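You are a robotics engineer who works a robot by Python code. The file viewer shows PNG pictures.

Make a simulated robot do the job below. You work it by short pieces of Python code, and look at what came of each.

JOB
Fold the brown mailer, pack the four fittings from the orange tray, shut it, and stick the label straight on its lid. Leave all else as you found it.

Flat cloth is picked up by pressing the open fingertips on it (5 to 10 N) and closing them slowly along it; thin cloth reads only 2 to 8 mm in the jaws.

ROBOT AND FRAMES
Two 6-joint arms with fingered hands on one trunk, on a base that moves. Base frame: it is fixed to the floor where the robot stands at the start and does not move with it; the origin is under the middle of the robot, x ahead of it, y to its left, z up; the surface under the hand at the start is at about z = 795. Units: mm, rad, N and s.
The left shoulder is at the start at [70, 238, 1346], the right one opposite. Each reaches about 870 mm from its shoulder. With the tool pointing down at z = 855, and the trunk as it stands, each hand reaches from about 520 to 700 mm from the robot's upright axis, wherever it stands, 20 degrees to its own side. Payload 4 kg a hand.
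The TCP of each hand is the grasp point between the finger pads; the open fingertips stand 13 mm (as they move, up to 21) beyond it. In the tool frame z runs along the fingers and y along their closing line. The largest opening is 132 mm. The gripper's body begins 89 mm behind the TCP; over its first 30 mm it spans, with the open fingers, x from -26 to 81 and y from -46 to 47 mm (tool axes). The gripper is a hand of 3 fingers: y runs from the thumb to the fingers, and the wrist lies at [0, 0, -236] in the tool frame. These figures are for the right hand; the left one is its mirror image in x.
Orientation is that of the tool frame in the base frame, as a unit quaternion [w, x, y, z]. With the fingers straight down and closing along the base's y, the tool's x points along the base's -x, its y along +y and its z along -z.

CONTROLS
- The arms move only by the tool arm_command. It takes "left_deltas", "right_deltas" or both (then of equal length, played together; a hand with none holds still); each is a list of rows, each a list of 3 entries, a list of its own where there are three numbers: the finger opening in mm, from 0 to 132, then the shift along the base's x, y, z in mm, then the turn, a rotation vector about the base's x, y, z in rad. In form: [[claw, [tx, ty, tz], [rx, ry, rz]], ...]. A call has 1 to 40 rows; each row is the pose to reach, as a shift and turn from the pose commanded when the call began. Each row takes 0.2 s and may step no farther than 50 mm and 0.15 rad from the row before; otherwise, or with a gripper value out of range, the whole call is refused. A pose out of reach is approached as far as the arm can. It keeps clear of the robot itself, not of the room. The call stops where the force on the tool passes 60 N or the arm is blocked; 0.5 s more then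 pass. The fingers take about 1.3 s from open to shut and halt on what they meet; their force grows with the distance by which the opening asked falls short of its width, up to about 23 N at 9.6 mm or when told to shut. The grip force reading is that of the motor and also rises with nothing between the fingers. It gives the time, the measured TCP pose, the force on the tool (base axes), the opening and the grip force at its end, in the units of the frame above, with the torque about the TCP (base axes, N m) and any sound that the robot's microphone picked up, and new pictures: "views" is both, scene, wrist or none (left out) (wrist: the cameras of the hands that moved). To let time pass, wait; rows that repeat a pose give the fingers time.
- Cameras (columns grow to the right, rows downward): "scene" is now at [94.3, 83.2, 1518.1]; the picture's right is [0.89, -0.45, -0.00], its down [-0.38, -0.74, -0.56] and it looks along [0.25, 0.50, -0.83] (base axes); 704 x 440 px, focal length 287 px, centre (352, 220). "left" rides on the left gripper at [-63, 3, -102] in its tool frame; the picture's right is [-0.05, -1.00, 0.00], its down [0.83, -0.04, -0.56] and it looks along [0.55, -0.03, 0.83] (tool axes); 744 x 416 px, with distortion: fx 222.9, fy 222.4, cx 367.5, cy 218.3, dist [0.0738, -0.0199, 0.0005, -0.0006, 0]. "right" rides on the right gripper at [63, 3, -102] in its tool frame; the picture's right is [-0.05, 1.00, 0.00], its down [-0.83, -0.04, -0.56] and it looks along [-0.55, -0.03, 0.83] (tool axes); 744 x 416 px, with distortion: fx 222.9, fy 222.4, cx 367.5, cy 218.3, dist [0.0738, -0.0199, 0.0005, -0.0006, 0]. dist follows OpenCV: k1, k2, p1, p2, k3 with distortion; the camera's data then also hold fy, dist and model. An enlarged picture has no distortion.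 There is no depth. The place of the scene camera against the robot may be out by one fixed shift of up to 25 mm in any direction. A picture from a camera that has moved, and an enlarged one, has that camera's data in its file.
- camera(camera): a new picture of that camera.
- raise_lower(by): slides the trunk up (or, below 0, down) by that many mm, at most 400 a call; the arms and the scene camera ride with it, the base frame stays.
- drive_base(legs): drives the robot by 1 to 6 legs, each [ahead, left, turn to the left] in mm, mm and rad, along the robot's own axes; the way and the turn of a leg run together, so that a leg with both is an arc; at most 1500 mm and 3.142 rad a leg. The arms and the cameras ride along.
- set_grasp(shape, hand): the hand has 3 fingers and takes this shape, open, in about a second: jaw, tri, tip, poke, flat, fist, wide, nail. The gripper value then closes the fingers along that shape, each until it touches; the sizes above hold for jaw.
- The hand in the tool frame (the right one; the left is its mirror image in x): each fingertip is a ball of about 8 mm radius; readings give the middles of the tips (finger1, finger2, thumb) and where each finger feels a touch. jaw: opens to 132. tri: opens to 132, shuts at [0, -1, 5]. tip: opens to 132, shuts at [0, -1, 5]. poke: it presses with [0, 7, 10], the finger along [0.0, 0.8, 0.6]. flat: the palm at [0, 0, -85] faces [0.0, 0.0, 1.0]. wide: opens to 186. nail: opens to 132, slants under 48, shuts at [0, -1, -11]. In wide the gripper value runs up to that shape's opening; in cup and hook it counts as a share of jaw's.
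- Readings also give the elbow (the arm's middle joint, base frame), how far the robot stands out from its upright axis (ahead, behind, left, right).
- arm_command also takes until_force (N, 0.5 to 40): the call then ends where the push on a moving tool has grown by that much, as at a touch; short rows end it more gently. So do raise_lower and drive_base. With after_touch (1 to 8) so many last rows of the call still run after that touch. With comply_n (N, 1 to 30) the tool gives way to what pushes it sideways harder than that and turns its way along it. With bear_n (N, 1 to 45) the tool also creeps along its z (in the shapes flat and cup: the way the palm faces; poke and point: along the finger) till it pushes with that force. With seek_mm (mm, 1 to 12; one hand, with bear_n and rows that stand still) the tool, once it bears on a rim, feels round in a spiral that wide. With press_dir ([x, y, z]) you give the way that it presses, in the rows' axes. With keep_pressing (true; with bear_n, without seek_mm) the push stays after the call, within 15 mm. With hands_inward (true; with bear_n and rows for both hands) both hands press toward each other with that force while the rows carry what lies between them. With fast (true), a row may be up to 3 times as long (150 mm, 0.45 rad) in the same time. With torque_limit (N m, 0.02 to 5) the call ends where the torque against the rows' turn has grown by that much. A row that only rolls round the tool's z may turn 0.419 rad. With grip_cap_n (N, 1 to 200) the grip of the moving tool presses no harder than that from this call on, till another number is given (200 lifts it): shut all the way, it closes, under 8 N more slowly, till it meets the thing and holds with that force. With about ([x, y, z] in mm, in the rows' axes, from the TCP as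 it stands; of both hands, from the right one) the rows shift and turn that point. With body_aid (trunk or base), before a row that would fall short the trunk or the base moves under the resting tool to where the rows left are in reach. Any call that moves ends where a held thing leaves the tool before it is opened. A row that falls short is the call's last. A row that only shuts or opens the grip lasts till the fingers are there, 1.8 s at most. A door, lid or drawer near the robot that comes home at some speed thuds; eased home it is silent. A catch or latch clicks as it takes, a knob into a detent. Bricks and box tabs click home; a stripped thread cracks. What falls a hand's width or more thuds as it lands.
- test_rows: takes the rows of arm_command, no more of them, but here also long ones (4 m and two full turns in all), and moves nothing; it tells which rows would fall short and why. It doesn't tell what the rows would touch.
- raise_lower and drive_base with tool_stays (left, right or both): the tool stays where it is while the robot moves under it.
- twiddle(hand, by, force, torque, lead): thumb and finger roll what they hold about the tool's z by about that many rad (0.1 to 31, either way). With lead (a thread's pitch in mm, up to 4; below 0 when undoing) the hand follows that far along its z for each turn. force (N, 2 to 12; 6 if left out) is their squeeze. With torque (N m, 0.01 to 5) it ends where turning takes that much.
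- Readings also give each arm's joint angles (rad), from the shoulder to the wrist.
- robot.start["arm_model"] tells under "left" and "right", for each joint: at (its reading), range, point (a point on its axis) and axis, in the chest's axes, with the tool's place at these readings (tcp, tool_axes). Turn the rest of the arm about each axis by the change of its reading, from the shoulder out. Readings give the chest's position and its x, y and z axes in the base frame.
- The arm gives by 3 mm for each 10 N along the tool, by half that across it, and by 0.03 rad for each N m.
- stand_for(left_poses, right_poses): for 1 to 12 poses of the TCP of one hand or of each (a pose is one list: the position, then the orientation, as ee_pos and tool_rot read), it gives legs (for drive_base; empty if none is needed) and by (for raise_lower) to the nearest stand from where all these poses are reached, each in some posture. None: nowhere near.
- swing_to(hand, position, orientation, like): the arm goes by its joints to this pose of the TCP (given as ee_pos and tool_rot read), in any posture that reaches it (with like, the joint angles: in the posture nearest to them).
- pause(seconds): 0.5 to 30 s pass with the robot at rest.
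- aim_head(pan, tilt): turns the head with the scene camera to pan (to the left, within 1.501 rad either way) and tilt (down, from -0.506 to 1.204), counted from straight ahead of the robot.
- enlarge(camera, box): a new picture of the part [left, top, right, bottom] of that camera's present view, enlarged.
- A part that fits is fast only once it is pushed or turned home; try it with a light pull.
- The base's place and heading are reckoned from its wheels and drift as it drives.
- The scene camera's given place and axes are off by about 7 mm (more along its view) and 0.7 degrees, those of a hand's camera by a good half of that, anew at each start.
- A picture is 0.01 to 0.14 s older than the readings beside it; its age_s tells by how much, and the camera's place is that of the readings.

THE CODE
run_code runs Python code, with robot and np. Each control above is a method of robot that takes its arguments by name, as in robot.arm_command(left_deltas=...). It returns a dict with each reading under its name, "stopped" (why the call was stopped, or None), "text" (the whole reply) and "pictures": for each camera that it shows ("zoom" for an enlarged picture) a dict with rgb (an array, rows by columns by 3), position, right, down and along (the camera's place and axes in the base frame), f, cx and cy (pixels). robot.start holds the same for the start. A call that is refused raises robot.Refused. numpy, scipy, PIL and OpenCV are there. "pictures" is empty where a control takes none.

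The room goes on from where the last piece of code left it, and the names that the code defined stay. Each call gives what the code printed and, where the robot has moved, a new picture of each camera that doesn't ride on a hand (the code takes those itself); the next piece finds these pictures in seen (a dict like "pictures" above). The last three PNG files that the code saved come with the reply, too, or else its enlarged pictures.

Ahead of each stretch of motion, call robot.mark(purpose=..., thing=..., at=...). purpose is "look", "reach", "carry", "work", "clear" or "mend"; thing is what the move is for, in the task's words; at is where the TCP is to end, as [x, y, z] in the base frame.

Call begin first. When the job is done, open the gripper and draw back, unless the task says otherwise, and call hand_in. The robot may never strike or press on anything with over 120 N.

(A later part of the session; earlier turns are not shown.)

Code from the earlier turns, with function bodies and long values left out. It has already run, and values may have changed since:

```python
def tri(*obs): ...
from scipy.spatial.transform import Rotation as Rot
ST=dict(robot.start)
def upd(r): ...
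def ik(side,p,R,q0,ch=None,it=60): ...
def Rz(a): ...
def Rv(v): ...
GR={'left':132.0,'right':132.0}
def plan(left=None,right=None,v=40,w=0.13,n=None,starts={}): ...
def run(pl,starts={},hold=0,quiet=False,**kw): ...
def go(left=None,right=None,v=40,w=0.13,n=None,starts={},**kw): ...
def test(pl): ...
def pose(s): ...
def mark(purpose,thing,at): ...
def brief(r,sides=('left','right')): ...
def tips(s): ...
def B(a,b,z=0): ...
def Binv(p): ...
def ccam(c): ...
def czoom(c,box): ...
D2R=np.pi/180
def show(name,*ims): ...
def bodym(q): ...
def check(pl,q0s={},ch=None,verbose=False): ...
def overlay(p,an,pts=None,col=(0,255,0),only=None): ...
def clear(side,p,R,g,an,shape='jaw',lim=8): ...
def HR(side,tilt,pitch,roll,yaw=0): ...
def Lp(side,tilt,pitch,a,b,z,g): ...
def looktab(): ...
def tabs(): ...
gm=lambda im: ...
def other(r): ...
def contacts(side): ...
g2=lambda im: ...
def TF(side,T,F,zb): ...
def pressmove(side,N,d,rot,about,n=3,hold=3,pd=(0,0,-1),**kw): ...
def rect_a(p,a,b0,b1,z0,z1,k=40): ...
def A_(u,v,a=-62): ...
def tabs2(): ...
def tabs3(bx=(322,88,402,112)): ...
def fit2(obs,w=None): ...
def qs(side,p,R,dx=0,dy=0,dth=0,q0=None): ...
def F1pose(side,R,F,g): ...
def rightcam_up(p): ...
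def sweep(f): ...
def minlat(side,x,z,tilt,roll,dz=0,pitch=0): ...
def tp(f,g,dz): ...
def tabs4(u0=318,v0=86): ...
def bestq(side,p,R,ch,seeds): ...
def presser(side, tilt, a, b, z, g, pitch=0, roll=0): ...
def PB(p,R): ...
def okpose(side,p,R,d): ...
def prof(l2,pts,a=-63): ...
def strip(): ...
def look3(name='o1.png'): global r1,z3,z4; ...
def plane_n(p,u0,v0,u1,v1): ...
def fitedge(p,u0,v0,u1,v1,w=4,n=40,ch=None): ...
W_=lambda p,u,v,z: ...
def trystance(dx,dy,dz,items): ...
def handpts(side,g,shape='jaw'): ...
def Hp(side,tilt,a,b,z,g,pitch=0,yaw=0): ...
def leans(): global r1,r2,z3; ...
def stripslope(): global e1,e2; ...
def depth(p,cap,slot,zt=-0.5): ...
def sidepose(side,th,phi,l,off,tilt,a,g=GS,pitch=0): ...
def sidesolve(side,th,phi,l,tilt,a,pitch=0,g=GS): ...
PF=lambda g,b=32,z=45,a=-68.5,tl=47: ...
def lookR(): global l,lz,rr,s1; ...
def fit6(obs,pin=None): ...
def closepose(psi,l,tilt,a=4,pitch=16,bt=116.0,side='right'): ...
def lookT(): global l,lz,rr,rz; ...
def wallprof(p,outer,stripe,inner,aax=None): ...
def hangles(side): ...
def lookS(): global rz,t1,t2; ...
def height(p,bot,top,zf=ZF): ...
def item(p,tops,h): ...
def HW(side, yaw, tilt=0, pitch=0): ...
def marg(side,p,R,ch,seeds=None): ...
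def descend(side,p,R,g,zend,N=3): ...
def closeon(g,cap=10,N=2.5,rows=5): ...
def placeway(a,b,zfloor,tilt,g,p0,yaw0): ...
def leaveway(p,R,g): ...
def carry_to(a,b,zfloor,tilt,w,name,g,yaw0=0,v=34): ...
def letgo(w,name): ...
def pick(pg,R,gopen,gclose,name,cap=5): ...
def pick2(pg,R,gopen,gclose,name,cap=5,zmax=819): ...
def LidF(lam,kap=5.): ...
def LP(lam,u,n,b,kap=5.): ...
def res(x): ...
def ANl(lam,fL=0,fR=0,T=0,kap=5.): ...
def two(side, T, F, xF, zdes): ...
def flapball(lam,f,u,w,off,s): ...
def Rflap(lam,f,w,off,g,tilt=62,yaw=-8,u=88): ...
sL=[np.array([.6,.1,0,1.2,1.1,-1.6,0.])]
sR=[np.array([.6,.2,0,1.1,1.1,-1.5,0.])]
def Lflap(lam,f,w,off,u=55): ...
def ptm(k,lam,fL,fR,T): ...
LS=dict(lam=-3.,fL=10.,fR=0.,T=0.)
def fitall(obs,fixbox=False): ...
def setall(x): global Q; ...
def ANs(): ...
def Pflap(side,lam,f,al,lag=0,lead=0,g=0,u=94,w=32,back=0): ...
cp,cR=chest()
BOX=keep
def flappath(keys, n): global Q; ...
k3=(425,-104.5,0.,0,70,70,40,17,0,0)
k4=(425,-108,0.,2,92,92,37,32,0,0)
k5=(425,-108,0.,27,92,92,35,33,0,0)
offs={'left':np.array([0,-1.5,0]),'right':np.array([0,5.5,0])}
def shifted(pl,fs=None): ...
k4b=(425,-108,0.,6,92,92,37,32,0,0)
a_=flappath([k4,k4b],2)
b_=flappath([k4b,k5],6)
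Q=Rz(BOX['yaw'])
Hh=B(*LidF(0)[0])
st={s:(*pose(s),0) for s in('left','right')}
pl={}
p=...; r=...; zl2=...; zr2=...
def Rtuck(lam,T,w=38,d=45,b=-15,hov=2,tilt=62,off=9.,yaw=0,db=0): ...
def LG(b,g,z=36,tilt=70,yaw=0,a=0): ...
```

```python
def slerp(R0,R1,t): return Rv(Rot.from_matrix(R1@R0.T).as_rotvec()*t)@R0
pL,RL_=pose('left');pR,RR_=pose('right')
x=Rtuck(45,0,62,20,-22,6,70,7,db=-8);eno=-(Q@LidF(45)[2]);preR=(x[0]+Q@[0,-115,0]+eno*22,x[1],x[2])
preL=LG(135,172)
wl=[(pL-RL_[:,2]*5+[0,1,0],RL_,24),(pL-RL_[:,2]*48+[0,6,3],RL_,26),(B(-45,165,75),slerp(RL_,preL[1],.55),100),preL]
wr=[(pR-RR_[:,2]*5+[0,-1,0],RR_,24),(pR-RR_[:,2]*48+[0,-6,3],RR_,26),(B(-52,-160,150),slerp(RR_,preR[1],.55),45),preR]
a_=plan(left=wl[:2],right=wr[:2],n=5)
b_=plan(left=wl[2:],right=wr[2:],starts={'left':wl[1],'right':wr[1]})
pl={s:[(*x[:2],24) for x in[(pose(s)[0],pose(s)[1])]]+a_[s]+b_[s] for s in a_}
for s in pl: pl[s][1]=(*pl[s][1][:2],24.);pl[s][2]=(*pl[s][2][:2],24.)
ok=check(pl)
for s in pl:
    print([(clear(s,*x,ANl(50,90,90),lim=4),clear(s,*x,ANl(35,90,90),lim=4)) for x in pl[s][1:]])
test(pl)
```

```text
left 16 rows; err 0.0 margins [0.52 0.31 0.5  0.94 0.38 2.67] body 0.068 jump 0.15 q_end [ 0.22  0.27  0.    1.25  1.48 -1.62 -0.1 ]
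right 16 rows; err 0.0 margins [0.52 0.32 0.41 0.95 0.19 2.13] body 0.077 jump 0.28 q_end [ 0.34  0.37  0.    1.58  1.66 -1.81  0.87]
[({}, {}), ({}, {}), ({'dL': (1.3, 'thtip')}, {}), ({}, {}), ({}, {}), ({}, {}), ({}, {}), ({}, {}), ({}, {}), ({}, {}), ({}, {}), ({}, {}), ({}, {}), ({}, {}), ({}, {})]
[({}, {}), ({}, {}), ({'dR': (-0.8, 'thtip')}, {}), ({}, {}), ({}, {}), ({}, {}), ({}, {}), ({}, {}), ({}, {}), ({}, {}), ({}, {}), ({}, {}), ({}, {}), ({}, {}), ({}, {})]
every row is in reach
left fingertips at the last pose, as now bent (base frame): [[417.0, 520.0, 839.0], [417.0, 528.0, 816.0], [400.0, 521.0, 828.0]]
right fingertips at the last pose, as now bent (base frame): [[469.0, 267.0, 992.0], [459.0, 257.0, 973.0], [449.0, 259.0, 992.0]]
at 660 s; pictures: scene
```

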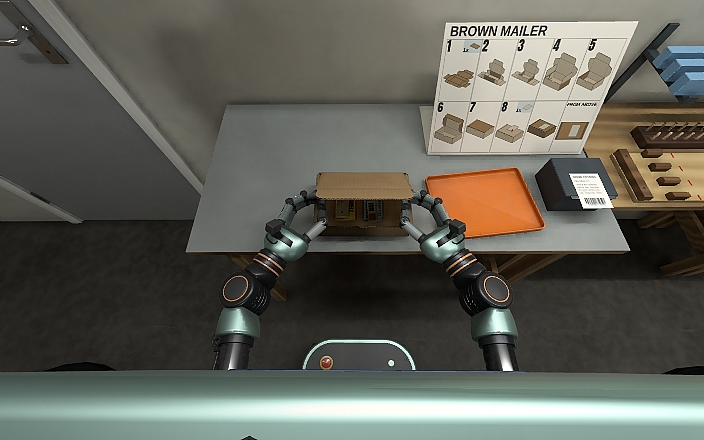

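```python
wl[0]=(pL+[-4,2,0],RL_,30);wl[1]=(pL+[-42,12,5],RL_,30);wl[2]=(B(-58,160,80),slerp(RL_,preL[1],.5),90)
wr[0]=(pR+[-4,-2,0],RR_,30);wr[1]=(pR+[-42,-12,5],RR_,30);wr[2]=(B(-62,-160,145),slerp(RR_,preR[1],.5),45)
a_=plan(left=wl[1:2],right=wr[1:2],n=3,starts={'left':wl[0],'right':wr[0]})
b_=plan(left=wl[2:],right=wr[2:],starts={'left':wl[1],'right':wr[1]})
pl={'left':[(pL+[0,1,0],RL_,20),wl[0]]+a_['left']+b_['left'],'right':[(pR+[0,-1,0],RR_,20),wr[0]]+a_['right']+b_['right']}
ok=check(pl);cl=[]
for s in pl: cl+=[c for x in pl[s][1:] for c in(clear(s,*x,ANl(50,90,90),lim=3),clear(s,*x,ANl(35,90,90),lim=3)) if c]
print(cl)
if ok and not cl:
    mark('reach','mailer tuck flap',preR[0])
    r=run(pl);other(r)
    p=czoom('scene',[290,110,440,250]);zl_=ccam('left');zr=ccam('right')
    show('o1.png',g2(p['rgb']),g2(zl_['rgb']),g2(zr['rgb']))
```

```text
left 15 rows; err 0.0 margins [0.52 0.31 0.5  0.95 0.38 2.7 ] body 0.072 jump 0.15 q_end [ 0.22  0.27  0.    1.25  1.48 -1.62 -0.1 ]
right 15 rows; err 0.0 margins [0.52 0.32 0.39 1.02 0.19 2.13] body 0.081 jump 0.28 q_end [ 0.34  0.37  0.    1.58  1.66 -1.81  0.87]
[]
t 664.1 stopped: None
  left [416.2  28.8 828.3] F [0.6 0.3 0.5] M [0.   0.01 0.02] w 172.8 gf 0.0
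  right [ 409.5 -244.   986.7] F [ 0.1 -1.6 -0.2] M [-0.   -0.02 -0.02] w 64.2 gf 0.0
[]
at 664 s; pictures: scene, o1.png
```

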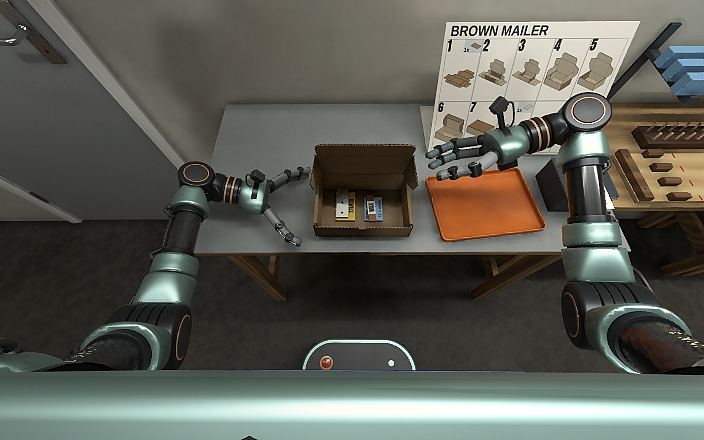

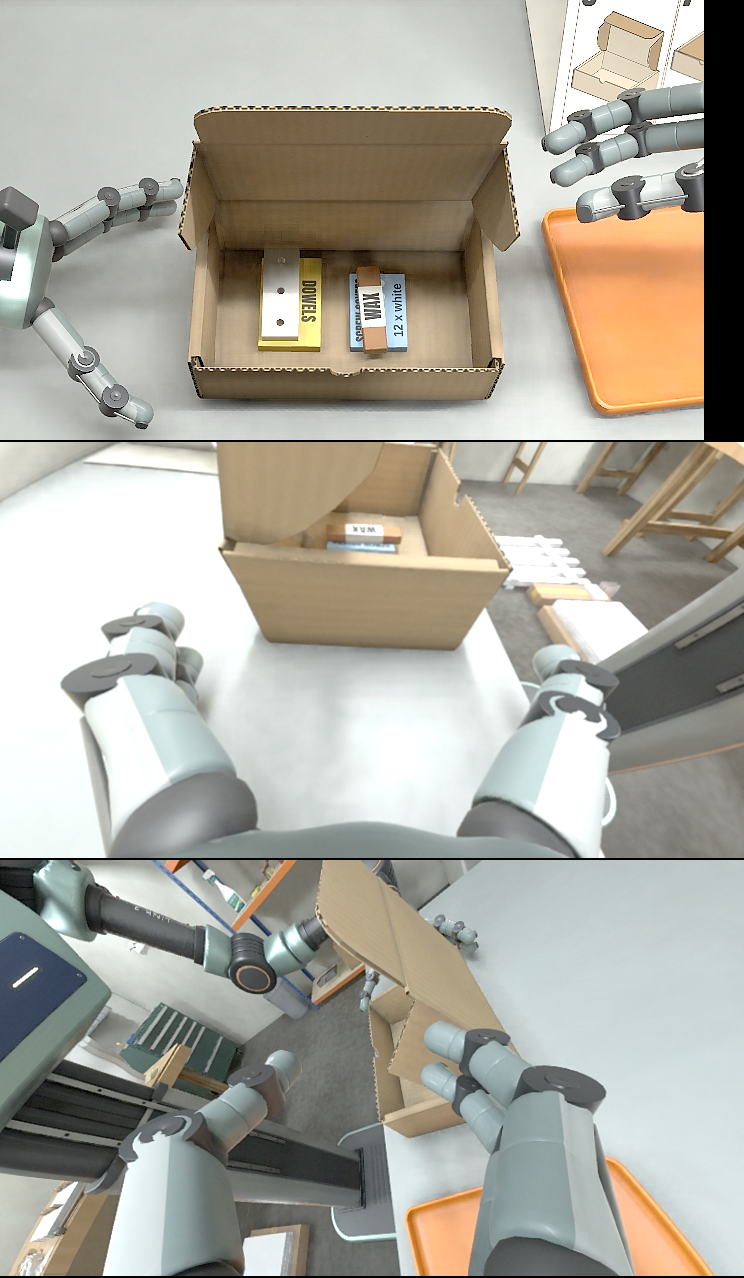

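```python
LS.update(lam=20.,fL=75.,fR=75.,T=0.)
obs=[(p,196,398,('B',-67.5,107.5,-1.5)),(p,492,399,('B',-67.5,-107.5,-1.5)),(p,194,141,('L',128.5,97.5)),(p,508,143,('L',128.5,-97.5)),
(p,179,236,('dL',103.5,54)),(p,519,236,('dR',103.5,54)),(p,215,107,('T',57,70)),(p,490,108,('T',57,-70)),(zl_,268,641-442,('B',67,108.2,-1.5)),(zl_,457,648-442,('B',-67,108.2,-1.5)),(zl_,373,479-442,('dL',56.5,54)),
(zr,407,993-860,('L',128.5,-96.5)),(zr,387,1070-860,('dR',103.5,54))]
x=fitall(obs);setall(x)
z1=czoom('left',[200,0,420,130]);z2=czoom('right',[300,0,540,290])
show('o1.png',overlay(p,ANs()),g2(z1['rgb']),overlay(z2,ANs(),only=['lid','T','dR','sR']))
```

```text
c [ 414.3 -104.5] yaw -0.006 lam,fL,fR,T [20.  76.8 78.1  0.4] [3.6 4.7 0.4 0.7 1.5 1.1 8.3 5.  3.1 4.1 1.6 3.7 2.3]
at 664 s; pictures: o1.png
```

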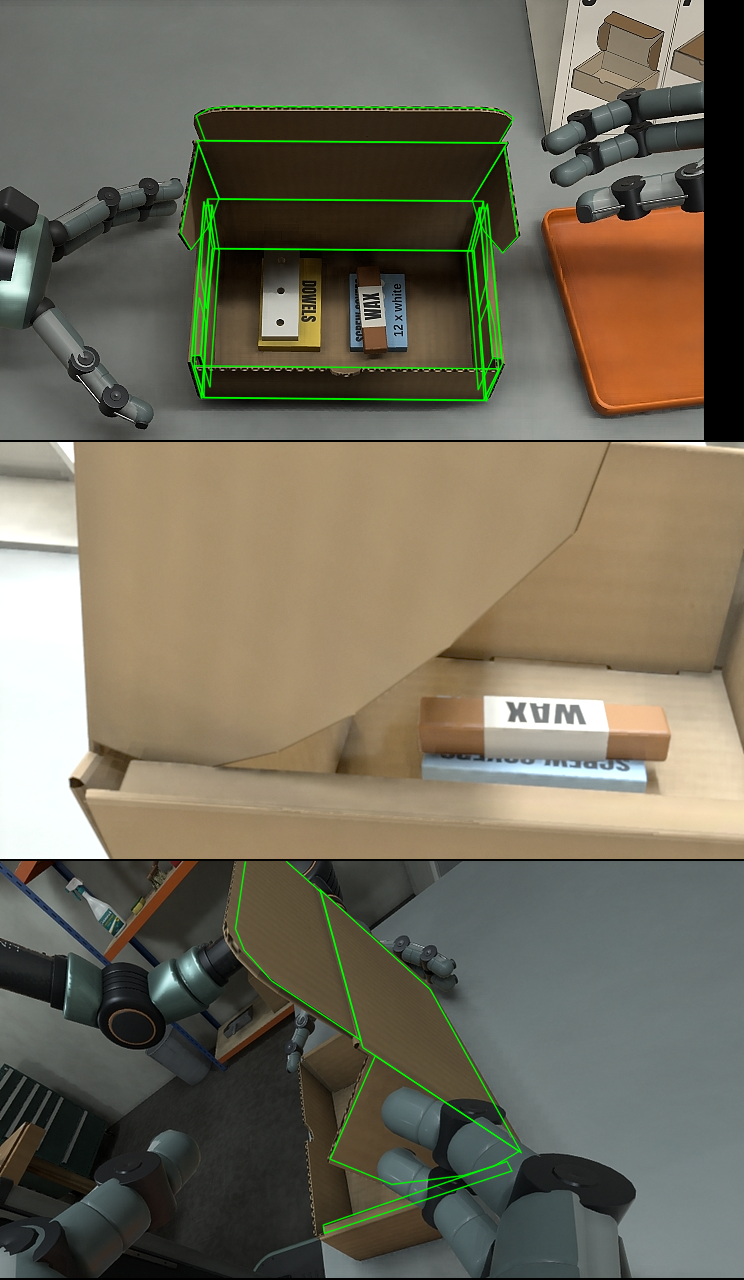

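```python
LS.update(lam=20.,fL=77.,fR=77.,T=0.)
def RTk(lam,T,w,off,d,hov,tilt=72): return Rtuck(lam,T,w,d,-22,hov,tilt,off,db=-8)
TK=[(20,0,68,14,18,14,78),(20,0,64,5.7,18,7,78),(34,4,63.2,5.5,20,5,76),(46,12,62,5.5,22,4,73),(51,35,61,6.8,27,4,72),(54,62,52,9,33,3,72),(56,82,41,9,36,2,72),(58,100,31,9,38,1,72),(71,100,31,9,38,0,72)]
P=[RTk(*k) for k in TK];q=np.array(ST['right_joint angles'])
for k,x in zip(TK,P):
    q,e,mg,_=ik('right',x[0],x[1],q);print(k,x[0].round(0),round(x[2]),round(e,1),round(min(bodym(q),mg.min()),2),clear('right',*x,ANl(k[0],85,85,k[1]),lim=5))
eno=-(Q@LidF(20)[2])
wr=[(P[0][0]+Q@[0,-85,0]+eno*6,P[0][1],P[0][2]),P[0]]
wl=[LG(96,166,a=1.5)]
pl=plan(left=wl,right=wr,v=30,w=.11);print(check(pl))
print([clear('right',*x,ANs(),lim=8) for x in pl['right']]);print([clear('left',*x,ANs(),lim=6) for x in pl['left']])
```

```text
(20, 0, 68, 14, 18, 14, 78) [ 457. -134. 1012.] 69 0.0 0.24 {}
(20, 0, 64, 5.7, 18, 7, 78) [ 450. -134. 1007.] 65 0.0 0.24 {'T': (-1.8, 'thtip')}
(34, 4, 63.2, 5.5, 20, 5, 76) [ 413. -133.  992.] 67 0.0 0.21 {'lid': (4.4, 'f2tip'), 'T': (-2.7, 'thtip')}
(46, 12, 62, 5.5, 22, 4, 73) [ 384. -133.  969.] 69 0.0 0.21 {'lid': (3.3, 'f2tip'), 'T': (-3.5, 'thtip')}
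(51, 35, 61, 6.8, 27, 4, 72) [ 371. -133.  948.] 74 0.0 0.21 {'lid': (3.2, 'f2tip'), 'T': (-2.9, 'thtip')}
(54, 62, 52, 9, 33, 3, 72) [ 372. -133.  928.] 67 0.0 0.21 {'lid': (2.1, 'f2tip'), 'T': (-1.6, 'thtip')}
(56, 82, 41, 9, 36, 2, 72) [ 378. -133.  919.] 54 0.0 0.2 {'lid': (1.1, 'f2tip'), 'T': (-1.5, 'thtip')}
(58, 100, 31, 9, 38, 1, 72) [ 383. -133.  914.] 42 0.0 0.2 {'lid': (0.0, 'f2tip'), 'T': (-1.4, 'thtip')}
(71, 100, 31, 9, 38, 0, 72) [ 373. -133.  889.] 41 0.0 0.2 {'F': (-1.3, 'thtip'), 'lid': (-1.1, 'f2tip'), 'T': (-1.1, 'thtip')}
left 7 rows; err 0.0 margins [1.36 0.59 1.2  1.41 0.37 2.91] body 0.353 jump 0.01 q_end [ 0.21  0.19  0.    1.31  1.41 -1.6  -0.06]
right 7 rows; err 0.0 margins [1.54 0.45 1.02 1.19 0.16 1.72] body 0.243 jump 0.09 q_end [ 0.47  0.05  0.    1.41  1.48 -1.77  1.28]
True
[{}, {}, {}, {}, {}, {}, {'T': (7.2, 'thtip')}]
[{}, {}, {}, {}, {}, {}, {}]
at 664 s; pictures: none, as the robot has not moved
```

```python
mark('reach','mailer tuck flap',P[0][0])
r=run(pl);other(r)
r=upd(robot.arm_command(left_deltas=[[150,[0,0,0],[0,0,0]],[143,[0,0,0],[0,0,0]],[134,[0,0,0],[0,0,0]],[134,[0,0,0],[0,0,0]]]));GR['left']=134.;brief(r)
print(Binv(tips('left')).round(1));contacts('left');print(Binv(tips('right')).round(1))
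p=czoom('scene',[290,90,440,250]);zl_=ccam('left');zr=czoom('right',[230,60,560,300])
show('o1.png',overlay(p,ANs(),only=['lid','T','F']),g2(zl_['rgb']),overlay(zr,ANs(),only=['lid','T'],pts=tips('right')))
```

```text
t 666.7 stopped: None
  left [417.7  -8.8 835.9] F [-0.1  0.2  0.3] M [ 0.    0.06 -0.01] w 168.4 gf 0.1
  right [ 455.6 -134.6 1011.7] F [-0.8  0.8 -0.1] M [-0.01  0.04  0.02] w 68.2 gf 0.0
[]
t 669.0 stopped: None
  left [417.2  -8.1 835.5] F [-0.   2.8  2.6] M [-0.03 -0.   -0.02] w 129.5 gf 4.9
  right [ 455.6 -134.1 1011.7] F [-0.3  0.3 -0.2] M [-0.01 -0.01  0.  ] w 68.2 gf 0.0
  > left_mean force: [-0.04, 0.57, 0.76]
  > left_touch: [[-11.8, 67.4, -9.9], [10.9, 67.1, -2.2], [0.3, -70.8, -8.8]]
  > right_mean force: [0.03, -0.01, -0.1]
[[ 77.6  88.7  47.6]
 [ 75.5  95.6  23.8]
 [-74.7  92.9  35.6]]
[[-11.8, 67.4, -9.9], [10.9, 67.1, -2.2], [0.3, -70.8, -8.8]]
[ 69.7 101.5  52.1] n [-0.5   0.82  0.28] 15.7
[ 69.5 102.1  28.1] n [-0.61  0.66  0.43] 9.8
[-68.5 104.8  40.1] n [0.44 0.84 0.32] 14.1
[[ 74.2 -24.9 184.7]
 [ 55.3 -29.8 171.4]
 [ 17.3 -23.1 248.4]]
at 669 s; pictures: scene, o1.png
```

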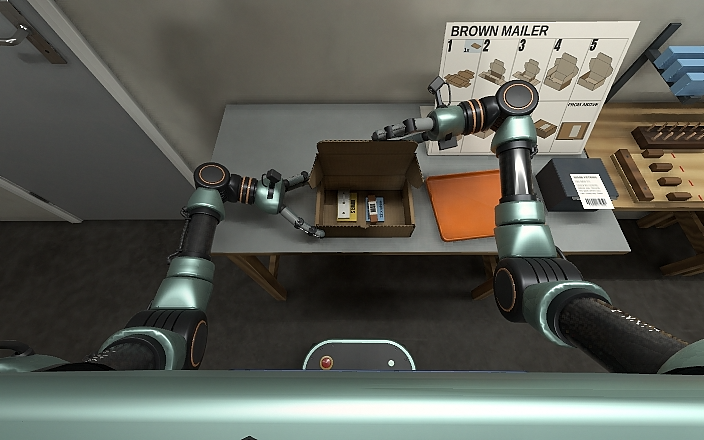

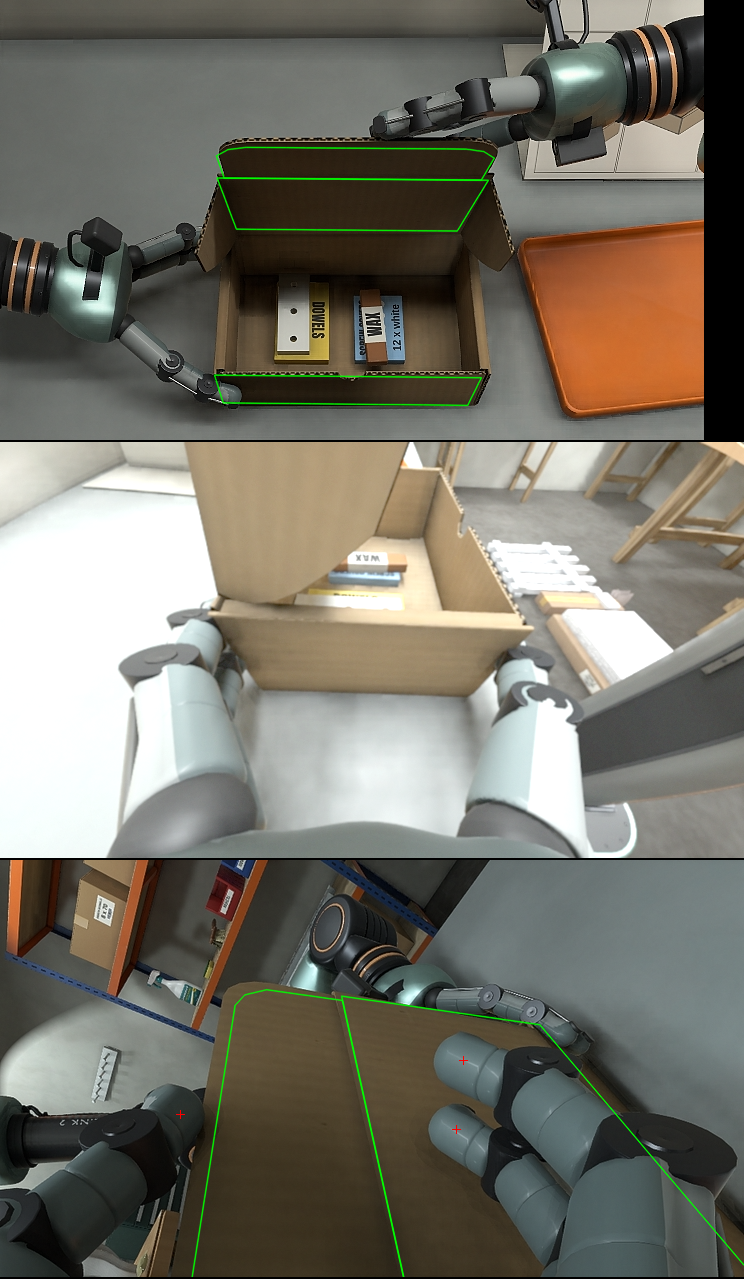

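```python
mark('work','mailer (hold it)',pose('left')[0])
r=upd(robot.arm_command(left_deltas=[[127,[0,0,0],[0,0,0]]]*2));GR['left']=127.;brief(r);contacts('left')
p=czoom('scene',[300,120,430,245]);zr=czoom('right',[230,60,560,300]);zl_=ccam('left')
show('o1.png',g2(p['rgb']),g2(zr['rgb']),g2(zl_['rgb']))
```

```text
t 670.1 stopped: None
  left [417.   -8.4 835.2] F [0.1 1.3 2.8] M [-0.03 -0.03 -0.03] w 130.3 gf 8.7
  right [ 456.6 -133.6 1010.9] F [-0.5 -0.3 -0.1] M [ 0.01  0.03 -0.03] w 68.2 gf 0.0
  > left_mean force: [-0.22, 1.64, 2.58]
  > left_touch: [[-11.7, 68.4, -9.9], [11.2, 67.1, -1.2], [0.0, -68.7, -9.2]]
  > right_mean force: [0.3, 0.06, 0.11]
[[-11.7, 68.4, -9.9], [11.2, 67.1, -1.2], [0.0, -68.7, -9.2]]
[ 70.6 101.4  51.6] n [-0.38  0.87  0.3 ] 16.8
[ 69.3 100.9  27.1] n [-0.67  0.63  0.4 ] 9.0
[-66.5 104.8  40.3] n [0.54 0.78 0.32] 15.5
at 670 s; pictures: scene, o1.png
```

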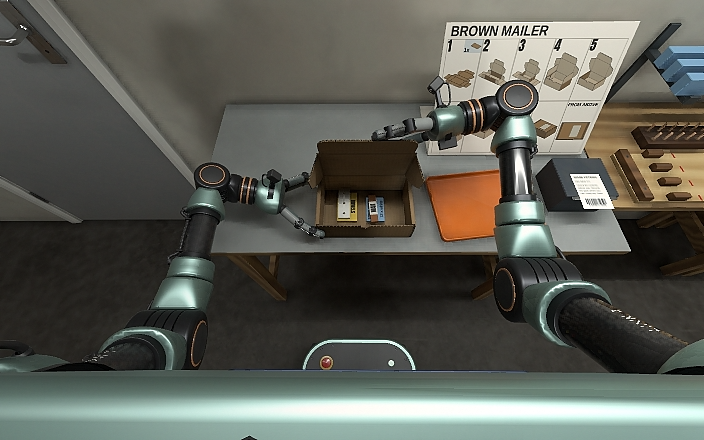

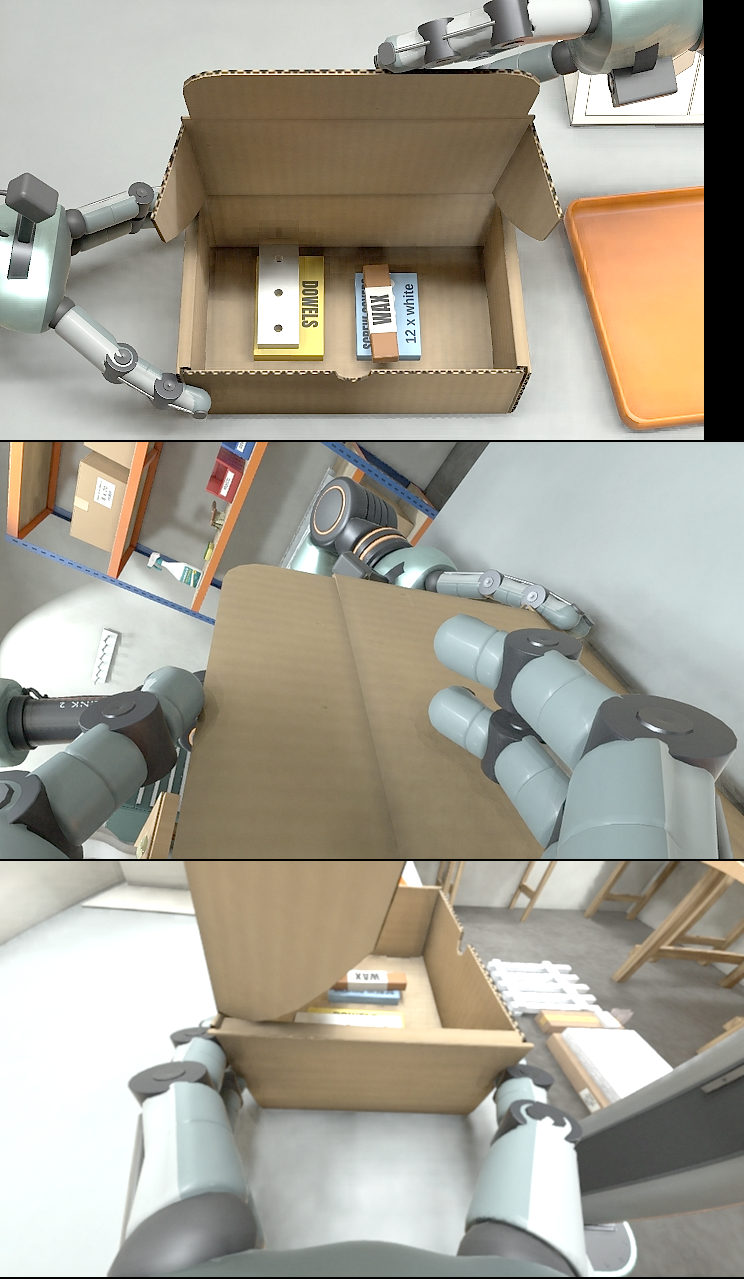

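```python
obs=[(p,511,413,('B',-67.5,-107.5,-1.5)),(p,183,117,('L',128.5,97.5)),(p,532,116,('L',128.5,-97.5)),(p,152,220,('dL',103.5,54)),(p,563,216,('dR',103.5,54)),
(zl_,262,1108-861,('B',67,108.2,-1.5)),(zl_,468,1114-861,('B',-67,108.2,-1.5)),(p,184,368,('B',-67,105,62)),(p,523,367,('B',-67,-105,62)),(zr,336,575-442,('L',128.5,96.5))]
x=fitall(obs);setall(x)
def line2(a,b,bb=-22):
    # two image lines of one edge -> its point at box b=bb
    A=[];y=[]
    for pic,*uv in(a,b):
        n=plane_n(pic,*uv);A.append(n);y.append(n@pic['position'])
    A.append(Q[:,1]);y.append(Q[:,1]@B(0,bb,0));return Binv(np.linalg.solve(A,y))
e1,_=fitedge(zr,222,150,174,410,w=5);e2=(220,73,480,72.5)
E=line2((zr,*e1),(p,*e2));c1=(340,150,398,410);Cc=line2((zr,*c1),(p,200,118.5,520,117.5))
print(e1,E,Cc,np.linalg.norm(E-Cc))
H=LidF(0)[0];print('lam',np.degrees(np.arctan2(H[0]-Cc[0],Cc[2]-H[2])),np.linalg.norm((Cc-H)[[0,2]]),np.degrees(np.arctan2(Cc[0]-E[0],E[2]-Cc[2])),np.linalg.norm((E-H)[[0,2]]))
print(Binv(tips('right')).round(1))
```

```text
c [ 415.9 -108.6] yaw 0.01 lam,fL,fR,T [18.8 67.3 66.9  0. ] [1.7 0.8 1.4 1.2 0.  2.3 2.1 1.3 1.4 5.1]
(np.float64(220.26945565104575), np.float64(149.68051488942382), np.float64(171.71850648468882), np.float64(409.57880119717333)) [  8.29 -22.   241.08] [ 27.16 -22.   184.73] 59.42044420069357
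lam 19.637226723961984 132.894360498477 18.51546821624642 192.30693517951926
[[ 73.2 -21.4 183.9]
 [ 54.2 -26.1 170.6]
 [ 16.4 -18.8 247.6]]
at 670 s; pictures: none, as the robot has not moved
```

```python
za=czoom('scene',[302,160,342,200]);zb=czoom('scene',[392,160,432,200]);z1=czoom('left',[200,115,330,190])
show('o1.png',g2(za['rgb']),g2(zb['rgb']),z1['rgb'])
```

```text
at 670 s; pictures: o1.png
```

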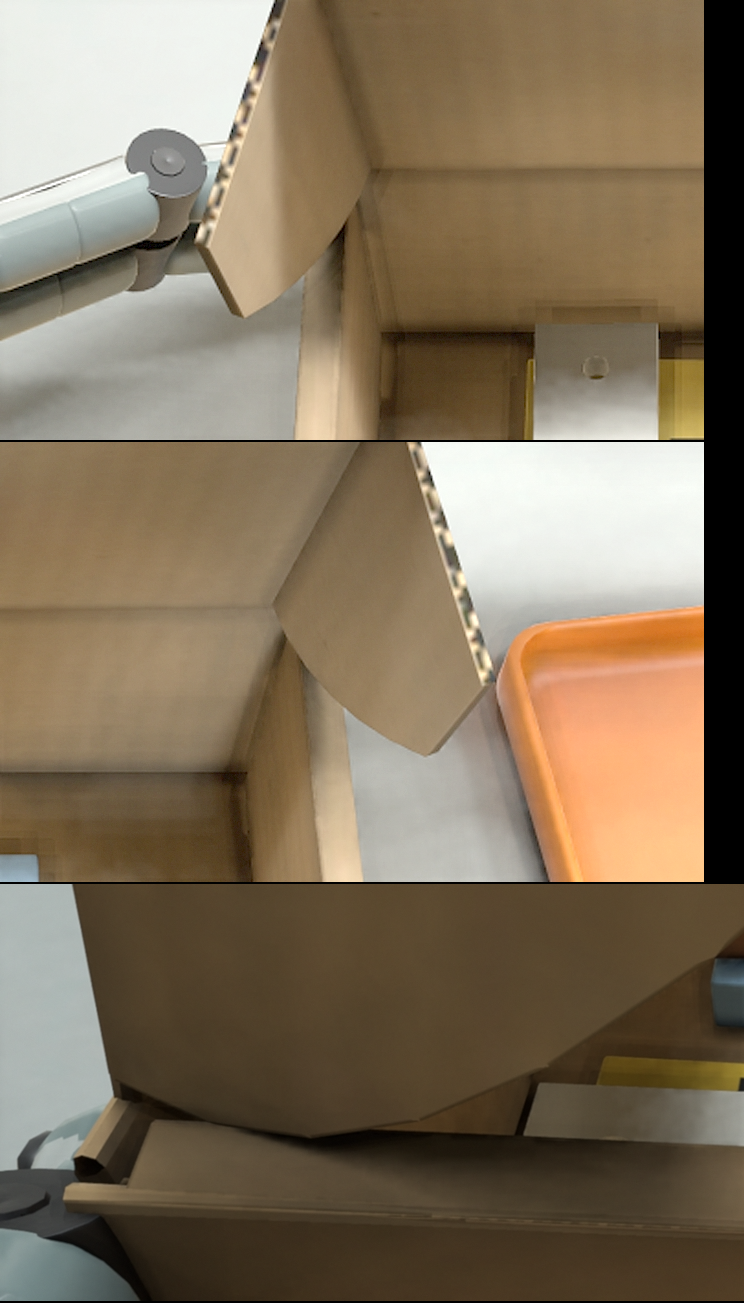

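```python
LS.update(lam=19.5,fL=67.,fR=67.,T=0.)
def PF(side,lam,f,al,lag,g=0,back=0): return Pflap(side,lam,f,al,lag,0,g,u=101,w=21,back=back)
for al,lag in((30,14),(30,20),(36,16)):
  for side in('left','right'):
    q=np.array([0,0,0,2,.7,-1.2,1.]);row=[]
    for x in[PF(side,19.5,67,al,lag,36,45),PF(side,19.5,67,al,lag),PF(side,22,90,30,32),PF(side,40,90,29,32),PF(side,64,90,27,32)]:
        for k in(0,1): q,e,mg,_=ik(side,x[0],x[1],q)
        row.append(round(float(min(bodym(q),mg.min(),q[3]-.3)),2) if e<1 else -round(float(e)))
    print(al,lag,side,row)
pL,RL_=pose('left');pR,RR_=pose('right')
aL=PF('left',19.5,67,33,18,40,48);aR=PF('right',19.5,67,33,18,40,48);bL=PF('left',19.5,67,33,18,36);bR=PF('right',19.5,67,33,18,36)
wl=[(pL+[0,6,2],RL_,152),(pL+[0,40,18],RL_,150),(B(-12,165,120),slerp(RL_,aL[1],.55),70),aL,bL]
wr=[(pR+Q@[6,-100,0],RR_,60),(B(28,-150,200),slerp(RR_,aR[1],.35),45),aR,bR]
pl=plan(left=wl,right=wr);print(check(pl))
for s in pl: print([clear(s,*x,ANs(),lim=7) for x in pl[s]])
```

```text
30 14 left [-0.03, -0.11, 0.04, 0.04, 0.08]
30 14 right [0.05, -0.06, 0.09, 0.1, 0.13]
30 20 left [0.14, 0.05, 0.04, 0.04, 0.08]
30 20 right [0.16, 0.1, 0.09, 0.1, 0.13]
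36 16 left [0.09, -0.0, 0.04, 0.04, 0.08]
36 16 right [0.11, 0.05, 0.09, 0.1, 0.13]
left 13 rows; err 0.0 margins [1.   0.27 0.14 1.34 0.38 1.78] body 0.025 jump 0.22 q_end [-0.07 -0.13  0.    2.26  0.41 -1.48  1.05]
right 13 rows; err 0.0 margins [1.08 0.32 0.15 1.19 0.2  1.63] body 0.077 jump 0.21 q_end [-0.05 -0.08  0.    2.25  0.46 -1.48  1.06]
True
[{'F': (0.7, 'thtip'), 'K': (1.6, 'f2tip'), 'lid': (6.2, 'f2tip'), 'eFL': (0.7, 'thtip'), 'eKL': (1.6, 'f2tip'), 'oL': (1.9, 'thtip')}, {}, {}, {}, {}, {}, {}, {}, {}, {}, {}, {}, {}]
[{'T': (4.6, 'thtip')}, {}, {}, {}, {}, {}, {}, {}, {}, {}, {}, {}, {}]
at 670 s; pictures: none, as the robot has not moved
```

```python
aL=PF('left',19.5,67,33,21,40,48);aR=PF('right',19.5,67,33,21,40,48);bL=PF('left',19.5,67,33,21,36);bR=PF('right',19.5,67,33,21,36)
wl=[(pL+[0,40,18],RL_,152),(B(-12,165,120),slerp(RL_,aL[1],.55),70),aL,bL]
wr=[(pR+Q@[12,-100,4],RR_,60),(B(28,-152,200),slerp(RR_,aR[1],.35),45),aR,bR]
s0={'left':(pL+[0,3,1],RL_,150.),'right':(pR+[4,-12,3],RR_,68.)}
b_=plan(left=wl,right=wr,starts=s0,v=34,w=.12);pl={s:[s0[s]]+b_[s] for s in s0}
ok=check(pl);cl=[c for s in pl for x in pl[s][1:] for c in[clear(s,*x,ANs(),lim=3)] if c];print(cl)
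if ok and not cl:
    mark('mend','mailer dust flaps',bL[0])
    r=run(pl);other(r)
    p=czoom('scene',[300,120,430,245]);zl2=czoom('left',[250,70,560,360]);zr2=czoom('right',[180,70,490,360])
    print(Binv(tips('left')).round(1),Binv(tips('right')).round(1))
    show('o1.png',g2(p['rgb']),g2(zl2['rgb']),g2(zr2['rgb']))
```

```text
left 14 rows; err 0.0 margins [1.02 0.34 0.15 1.34 0.38 1.74] body 0.1 jump 0.19 q_end [-0.05 -0.06  0.    2.24  0.51 -1.48  1.09]
right 14 rows; err 0.0 margins [1.1  0.39 0.19 1.19 0.19 1.65] body 0.147 jump 0.19 q_end [-0.03 -0.01  0.    2.22  0.56 -1.48  1.1 ]
[]
t 673.4 stopped: None
  left [430.   -2.  949.3] F [0.7 0.4 0.1] M [-0.01 -0.02 -0.02] w 32.3 gf 0.1
  right [ 433.2 -215.6  952.8] F [ 0.2  0.4 -0.2] M [ 0.02 -0.02  0.01] w 34.3 gf 0.0
  > left_touch: [[-12.2, 17.5, 6.5], -, -]
[]
[[ 37.9 119.  156.1]
 [ 25.5 126.3 137.3]
 [  4.8  90.7 152. ]] [[  41.4 -121.1  158.7]
 [  28.3 -128.6  140.4]
 [   2.9  -85.   155.1]]
at 673 s; pictures: scene, o1.png
```

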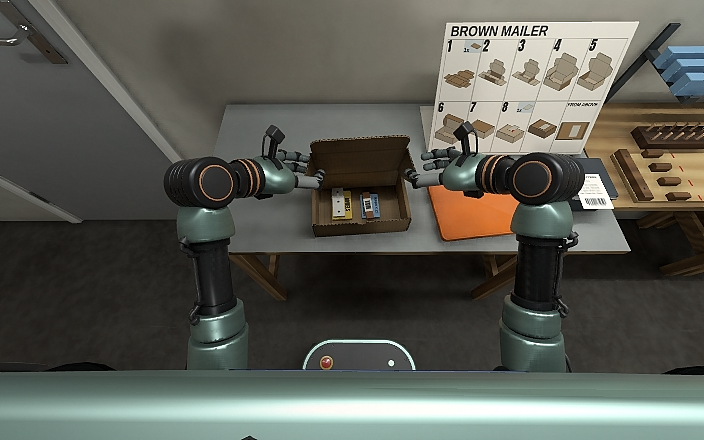

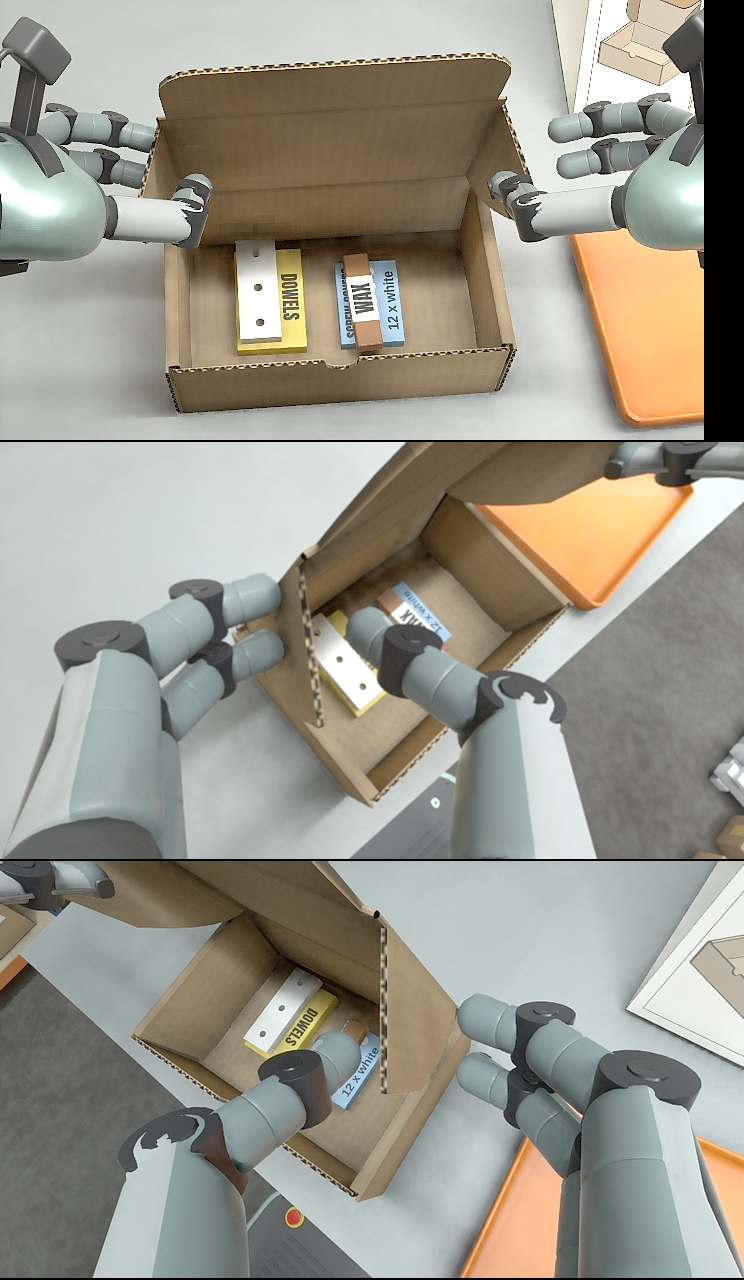

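```python
obs=[(p,180,412,('B',-67.5,107.5,-1.5)),(p,496,391,('B',-67.5,-107.5,-1.5)),(p,159,118,('L',128.5,97.5)),(p,505,97,('L',128.5,-97.5)),
(zl2,322,284,('dL',103.5,54)),(zl2,304,115,('L',128.5,96.5)),(zl2,372,363,('B',-67,109,63)),(zr2,384,231,('dR',103.5,54)),(zr2,378,53,('L',128.5,-96.5)),(zr2,362,338,('B',-67,-109,63)),(zl2,552,58,('dR',56.5,54)),(zr2,133,66,('dL',56.5,54))]
x=fitall(obs);setall(x)
for A in(tri((p,159,118),(zl2,304,115)),tri((p,505,97),(zr2,378,53))): print(Binv(A[0]).round(1),A[1],LP(LS['lam'],128.5,0,0))
print(Binv(tips('left')).round(1),Binv(tips('right')).round(1));contacts('left')
show('o1.png',overlay(p,ANs(),only=['lid','dL','dR','F']),overlay(zl2,ANs(),only=['lid','dL','sL']),overlay(zr2,ANs(),only=['lid','dR','sR']))
```

```text
c [418.6 -97.9] yaw 0.081 lam,fL,fR,T [17.6 69.  69.3  0. ] [3.8 3.6 0.5 1.6 1.3 1.9 3.8 3.7 1.5 3.2 3.4 8.4]
[ 31.   96.9 186.2] [0.8, 0.8] [ 32.99   0.   182.06]
[ 32.  -95.7 183.2] [0.6, 0.6] [ 32.99   0.   182.06]
[[ 42.7 105.6 156.1]
 [ 30.8 113.7 137.3]
 [  7.6  79.7 152. ]] [[  29.1 -134.1  158.7]
 [  15.5 -140.7  140.4]
 [  -6.7  -95.4  155.1]]
[[-12.2, 17.5, 6.5], None, None]
[ 40.7  99.3 154.9] n [-0.3  -0.94 -0.19] 6.7
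at 673 s; pictures: o1.png
```

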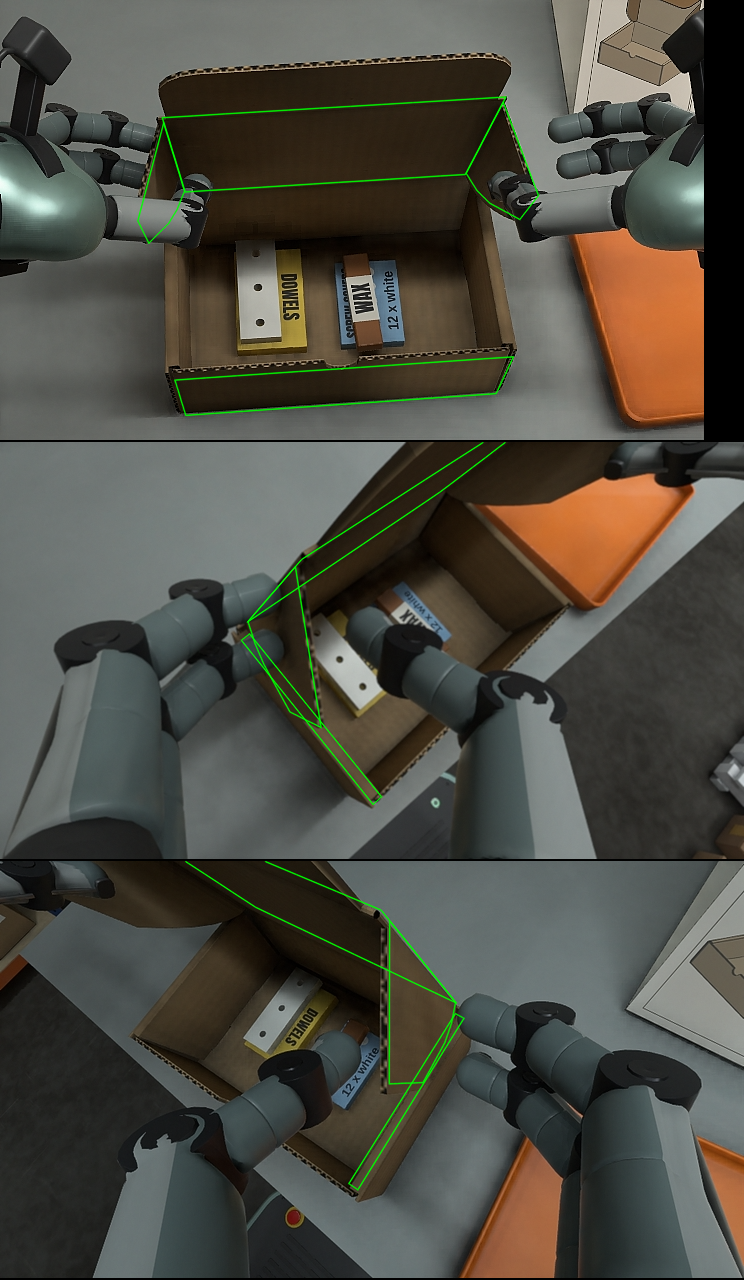

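```python
PL0=PF('left',18.5,69,33,21,0);PR0=PF('right',18.5,69,33,21,0)
mark('reach','mailer dust flaps',PL0[0])
r=go(left=[(PL0[0],PL0[1],20),PL0],right=[(PR0[0],PR0[1],20),PR0],n=5,hold=1);other(r)
print(Binv(tips('left')).round(1),Binv(tips('right')).round(1));contacts('left');contacts('right')
def flappath(keys,n):
    global Q
    K=np.array(keys,float);out={'left':[],'right':[]};keep=dict(BOX)
    for t in np.linspace(0,len(K)-1,n+1)[1:]:
        i=min(int(t),len(K)-2);k=K[i]+(K[i+1]-K[i])*(t-i)
        BOX['c']=np.r_[k[:2],798];BOX['yaw']=k[2];Q=Rz(k[2])
        for s,sg in(('left',1),('right',-1)):
            x=PF(s,k[3],k[4],k[5],k[6]);out[s].append((x[0]-Q[:,1]*sg*k[7],x[1],0.))
    BOX.update(keep);Q=Rz(BOX['yaw']);return out
k0=(*BOX['c'][:2],BOX['yaw'],18.5,69,33,21,0);k1=(420,-105,0.,18.5,88,31,31,3.0)
pl=flappath([k0,k1],5)
if r['stopped'] is None and check(pl):
    mark('work','mailer dust flaps',pl['left'][-1][0])
    r=run(pl);other(r)
    BOX['c']=np.array([420,-105,798.]);BOX['yaw']=0.;Q=Rz(0)
    print(Binv(tips('left')).round(1),Binv(tips('right')).round(1));contacts('left');contacts('right')
p=czoom('scene',[300,120,430,245]);zl2=czoom('left',[250,70,560,360]);zr2=czoom('right',[180,70,490,360])
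show('o1.png',g2(p['rgb']),g2(zl2['rgb']),g2(zr2['rgb']))
```

```text
left 5 rows; err 0.0 margins [1.06 0.32 0.23 2.38 0.54 1.84] body 0.078 jump 0.04 q_end [-0.09 -0.08  0.    2.28  0.44 -1.46  1.16]
right 5 rows; err 0.0 margins [1.15 0.35 0.32 2.3  0.49 1.92] body 0.112 jump 0.04 q_end [ 0.03 -0.05  0.    2.16  0.56 -1.52  1.07]
t 676.1 stopped: None
  left [428.7  11.8 951.6] F [-0.6  1.6 -0.2] M [ 0.12 -0.03  0.07] w 7.5 gf 23.0
  right [ 446.2 -205.2  949.4] F [ 1.6 -2.   1.9] M [-0.07 -0.09 -0.04] w 7.6 gf 23.3
  > left_mean force: [-0.42, 0.61, 0.15]
  > left_touch: [[-11.0, 1.7, 5.8], [11.8, 3.7, 4.8], [-0.1, -2.0, 0.1]]
  > right_mean force: [0.87, -0.77, 0.94]
  > right_touch: [[9.9, 2.7, 5.2], [-12.3, 3.6, 5.3], [-0.3, -2.0, -0.4]]
[]
[[ 31.6 109.4 160.8]
 [ 19.1 118.  140.5]
 [ 15.6 101.4 153.1]] [[  32.7 -109.5  157.4]
 [  19.5 -118.   139.2]
 [  16.4 -102.1  150.4]]
[[-11.0, 1.7, 5.8], [11.8, 3.7, 4.8], [-0.1, -2.0, 0.1]]
[ 29.5 103.7 158.2] n [-0.31 -0.86 -0.4 ] 6.6
[ 17.2 112.6 141.1] n [-0.33 -0.94  0.1 ] 5.7
[ 17.9 106.9 153.8] n [0.38 0.92 0.12] 5.9
[[9.9, 2.7, 5.2], [-12.3, 3.6, 5.3], [-0.3, -2.0, -0.4]]
[  29.1 -105.7  155.4] n [-0.64  0.68 -0.35] 5.6
[  17.1 -113.   138.2] n [-0.43  0.88 -0.19] 5.6
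[  17.3 -107.9  151.7] n [ 0.16 -0.96  0.21] 5.9
left 5 rows; err 0.0 margins [1.04 0.31 0.24 2.35 0.56 1.67] body 0.065 jump 0.05 q_end [-0.11 -0.09  0.    2.24  0.51 -1.36  1.33]
right 5 rows; err 0.0 margins [1.05 0.29 0.28 2.32 0.51 1.69] body 0.046 jump 0.05 q_end [-0.1  -0.11  0.    2.24  0.5  -1.37  1.32]
t 677.5 stopped: None
  left [436.3  -4.9 950.9] F [-1.7 10.8  4.1] M [ 0.36 -0.07  0.35] w 7.5 gf 22.6
  right [ 436.  -204.8  950.9] F [  0.  -10.8   1.7] M [-0.36 -0.13 -0.26] w 6.9 gf 22.9
  > left_touch: [[-9.0, 6.1, 10.7], [12.7, 6.7, 10.9], [-0.5, -4.8, -2.1]]
  > right_touch: [[9.4, 6.3, 10.9], [-13.6, 6.6, 11.3], [0.4, -3.7, -2.7]]
[]
[[ 29.3 106.1 158.3]
 [ 14.  106.5 138.3]
 [ 14.6  91.1 153.9]] [[  30.  -105.1  157.1]
 [  14.5 -106.5  139.4]
 [  15.2  -91.4  153.2]]
[[-9.0, 6.1, 10.7], [12.7, 6.7, 10.9], [-0.5, -4.8, -2.1]]
[ 31.5  99.5 151.8] n [ 0.23 -0.69 -0.69] 9.5
[ 17.8 100.5 134.9] n [ 0.49 -0.76 -0.42] 7.8
[ 13.3  97.  156. ] n [-0.2   0.92  0.33] 6.4
[[9.4, 6.3, 10.9], [-13.6, 6.6, 11.3], [0.4, -3.7, -2.7]]
[ 31.7 -99.2 151.9] n [ 0.2   0.73 -0.65] 8.0
[  17.2 -100.1  134.1] n [ 0.31  0.73 -0.61] 8.8
[ 13.  -98.  155.9] n [-0.29 -0.89  0.36] 7.4
at 678 s; pictures: scene, o1.png
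```

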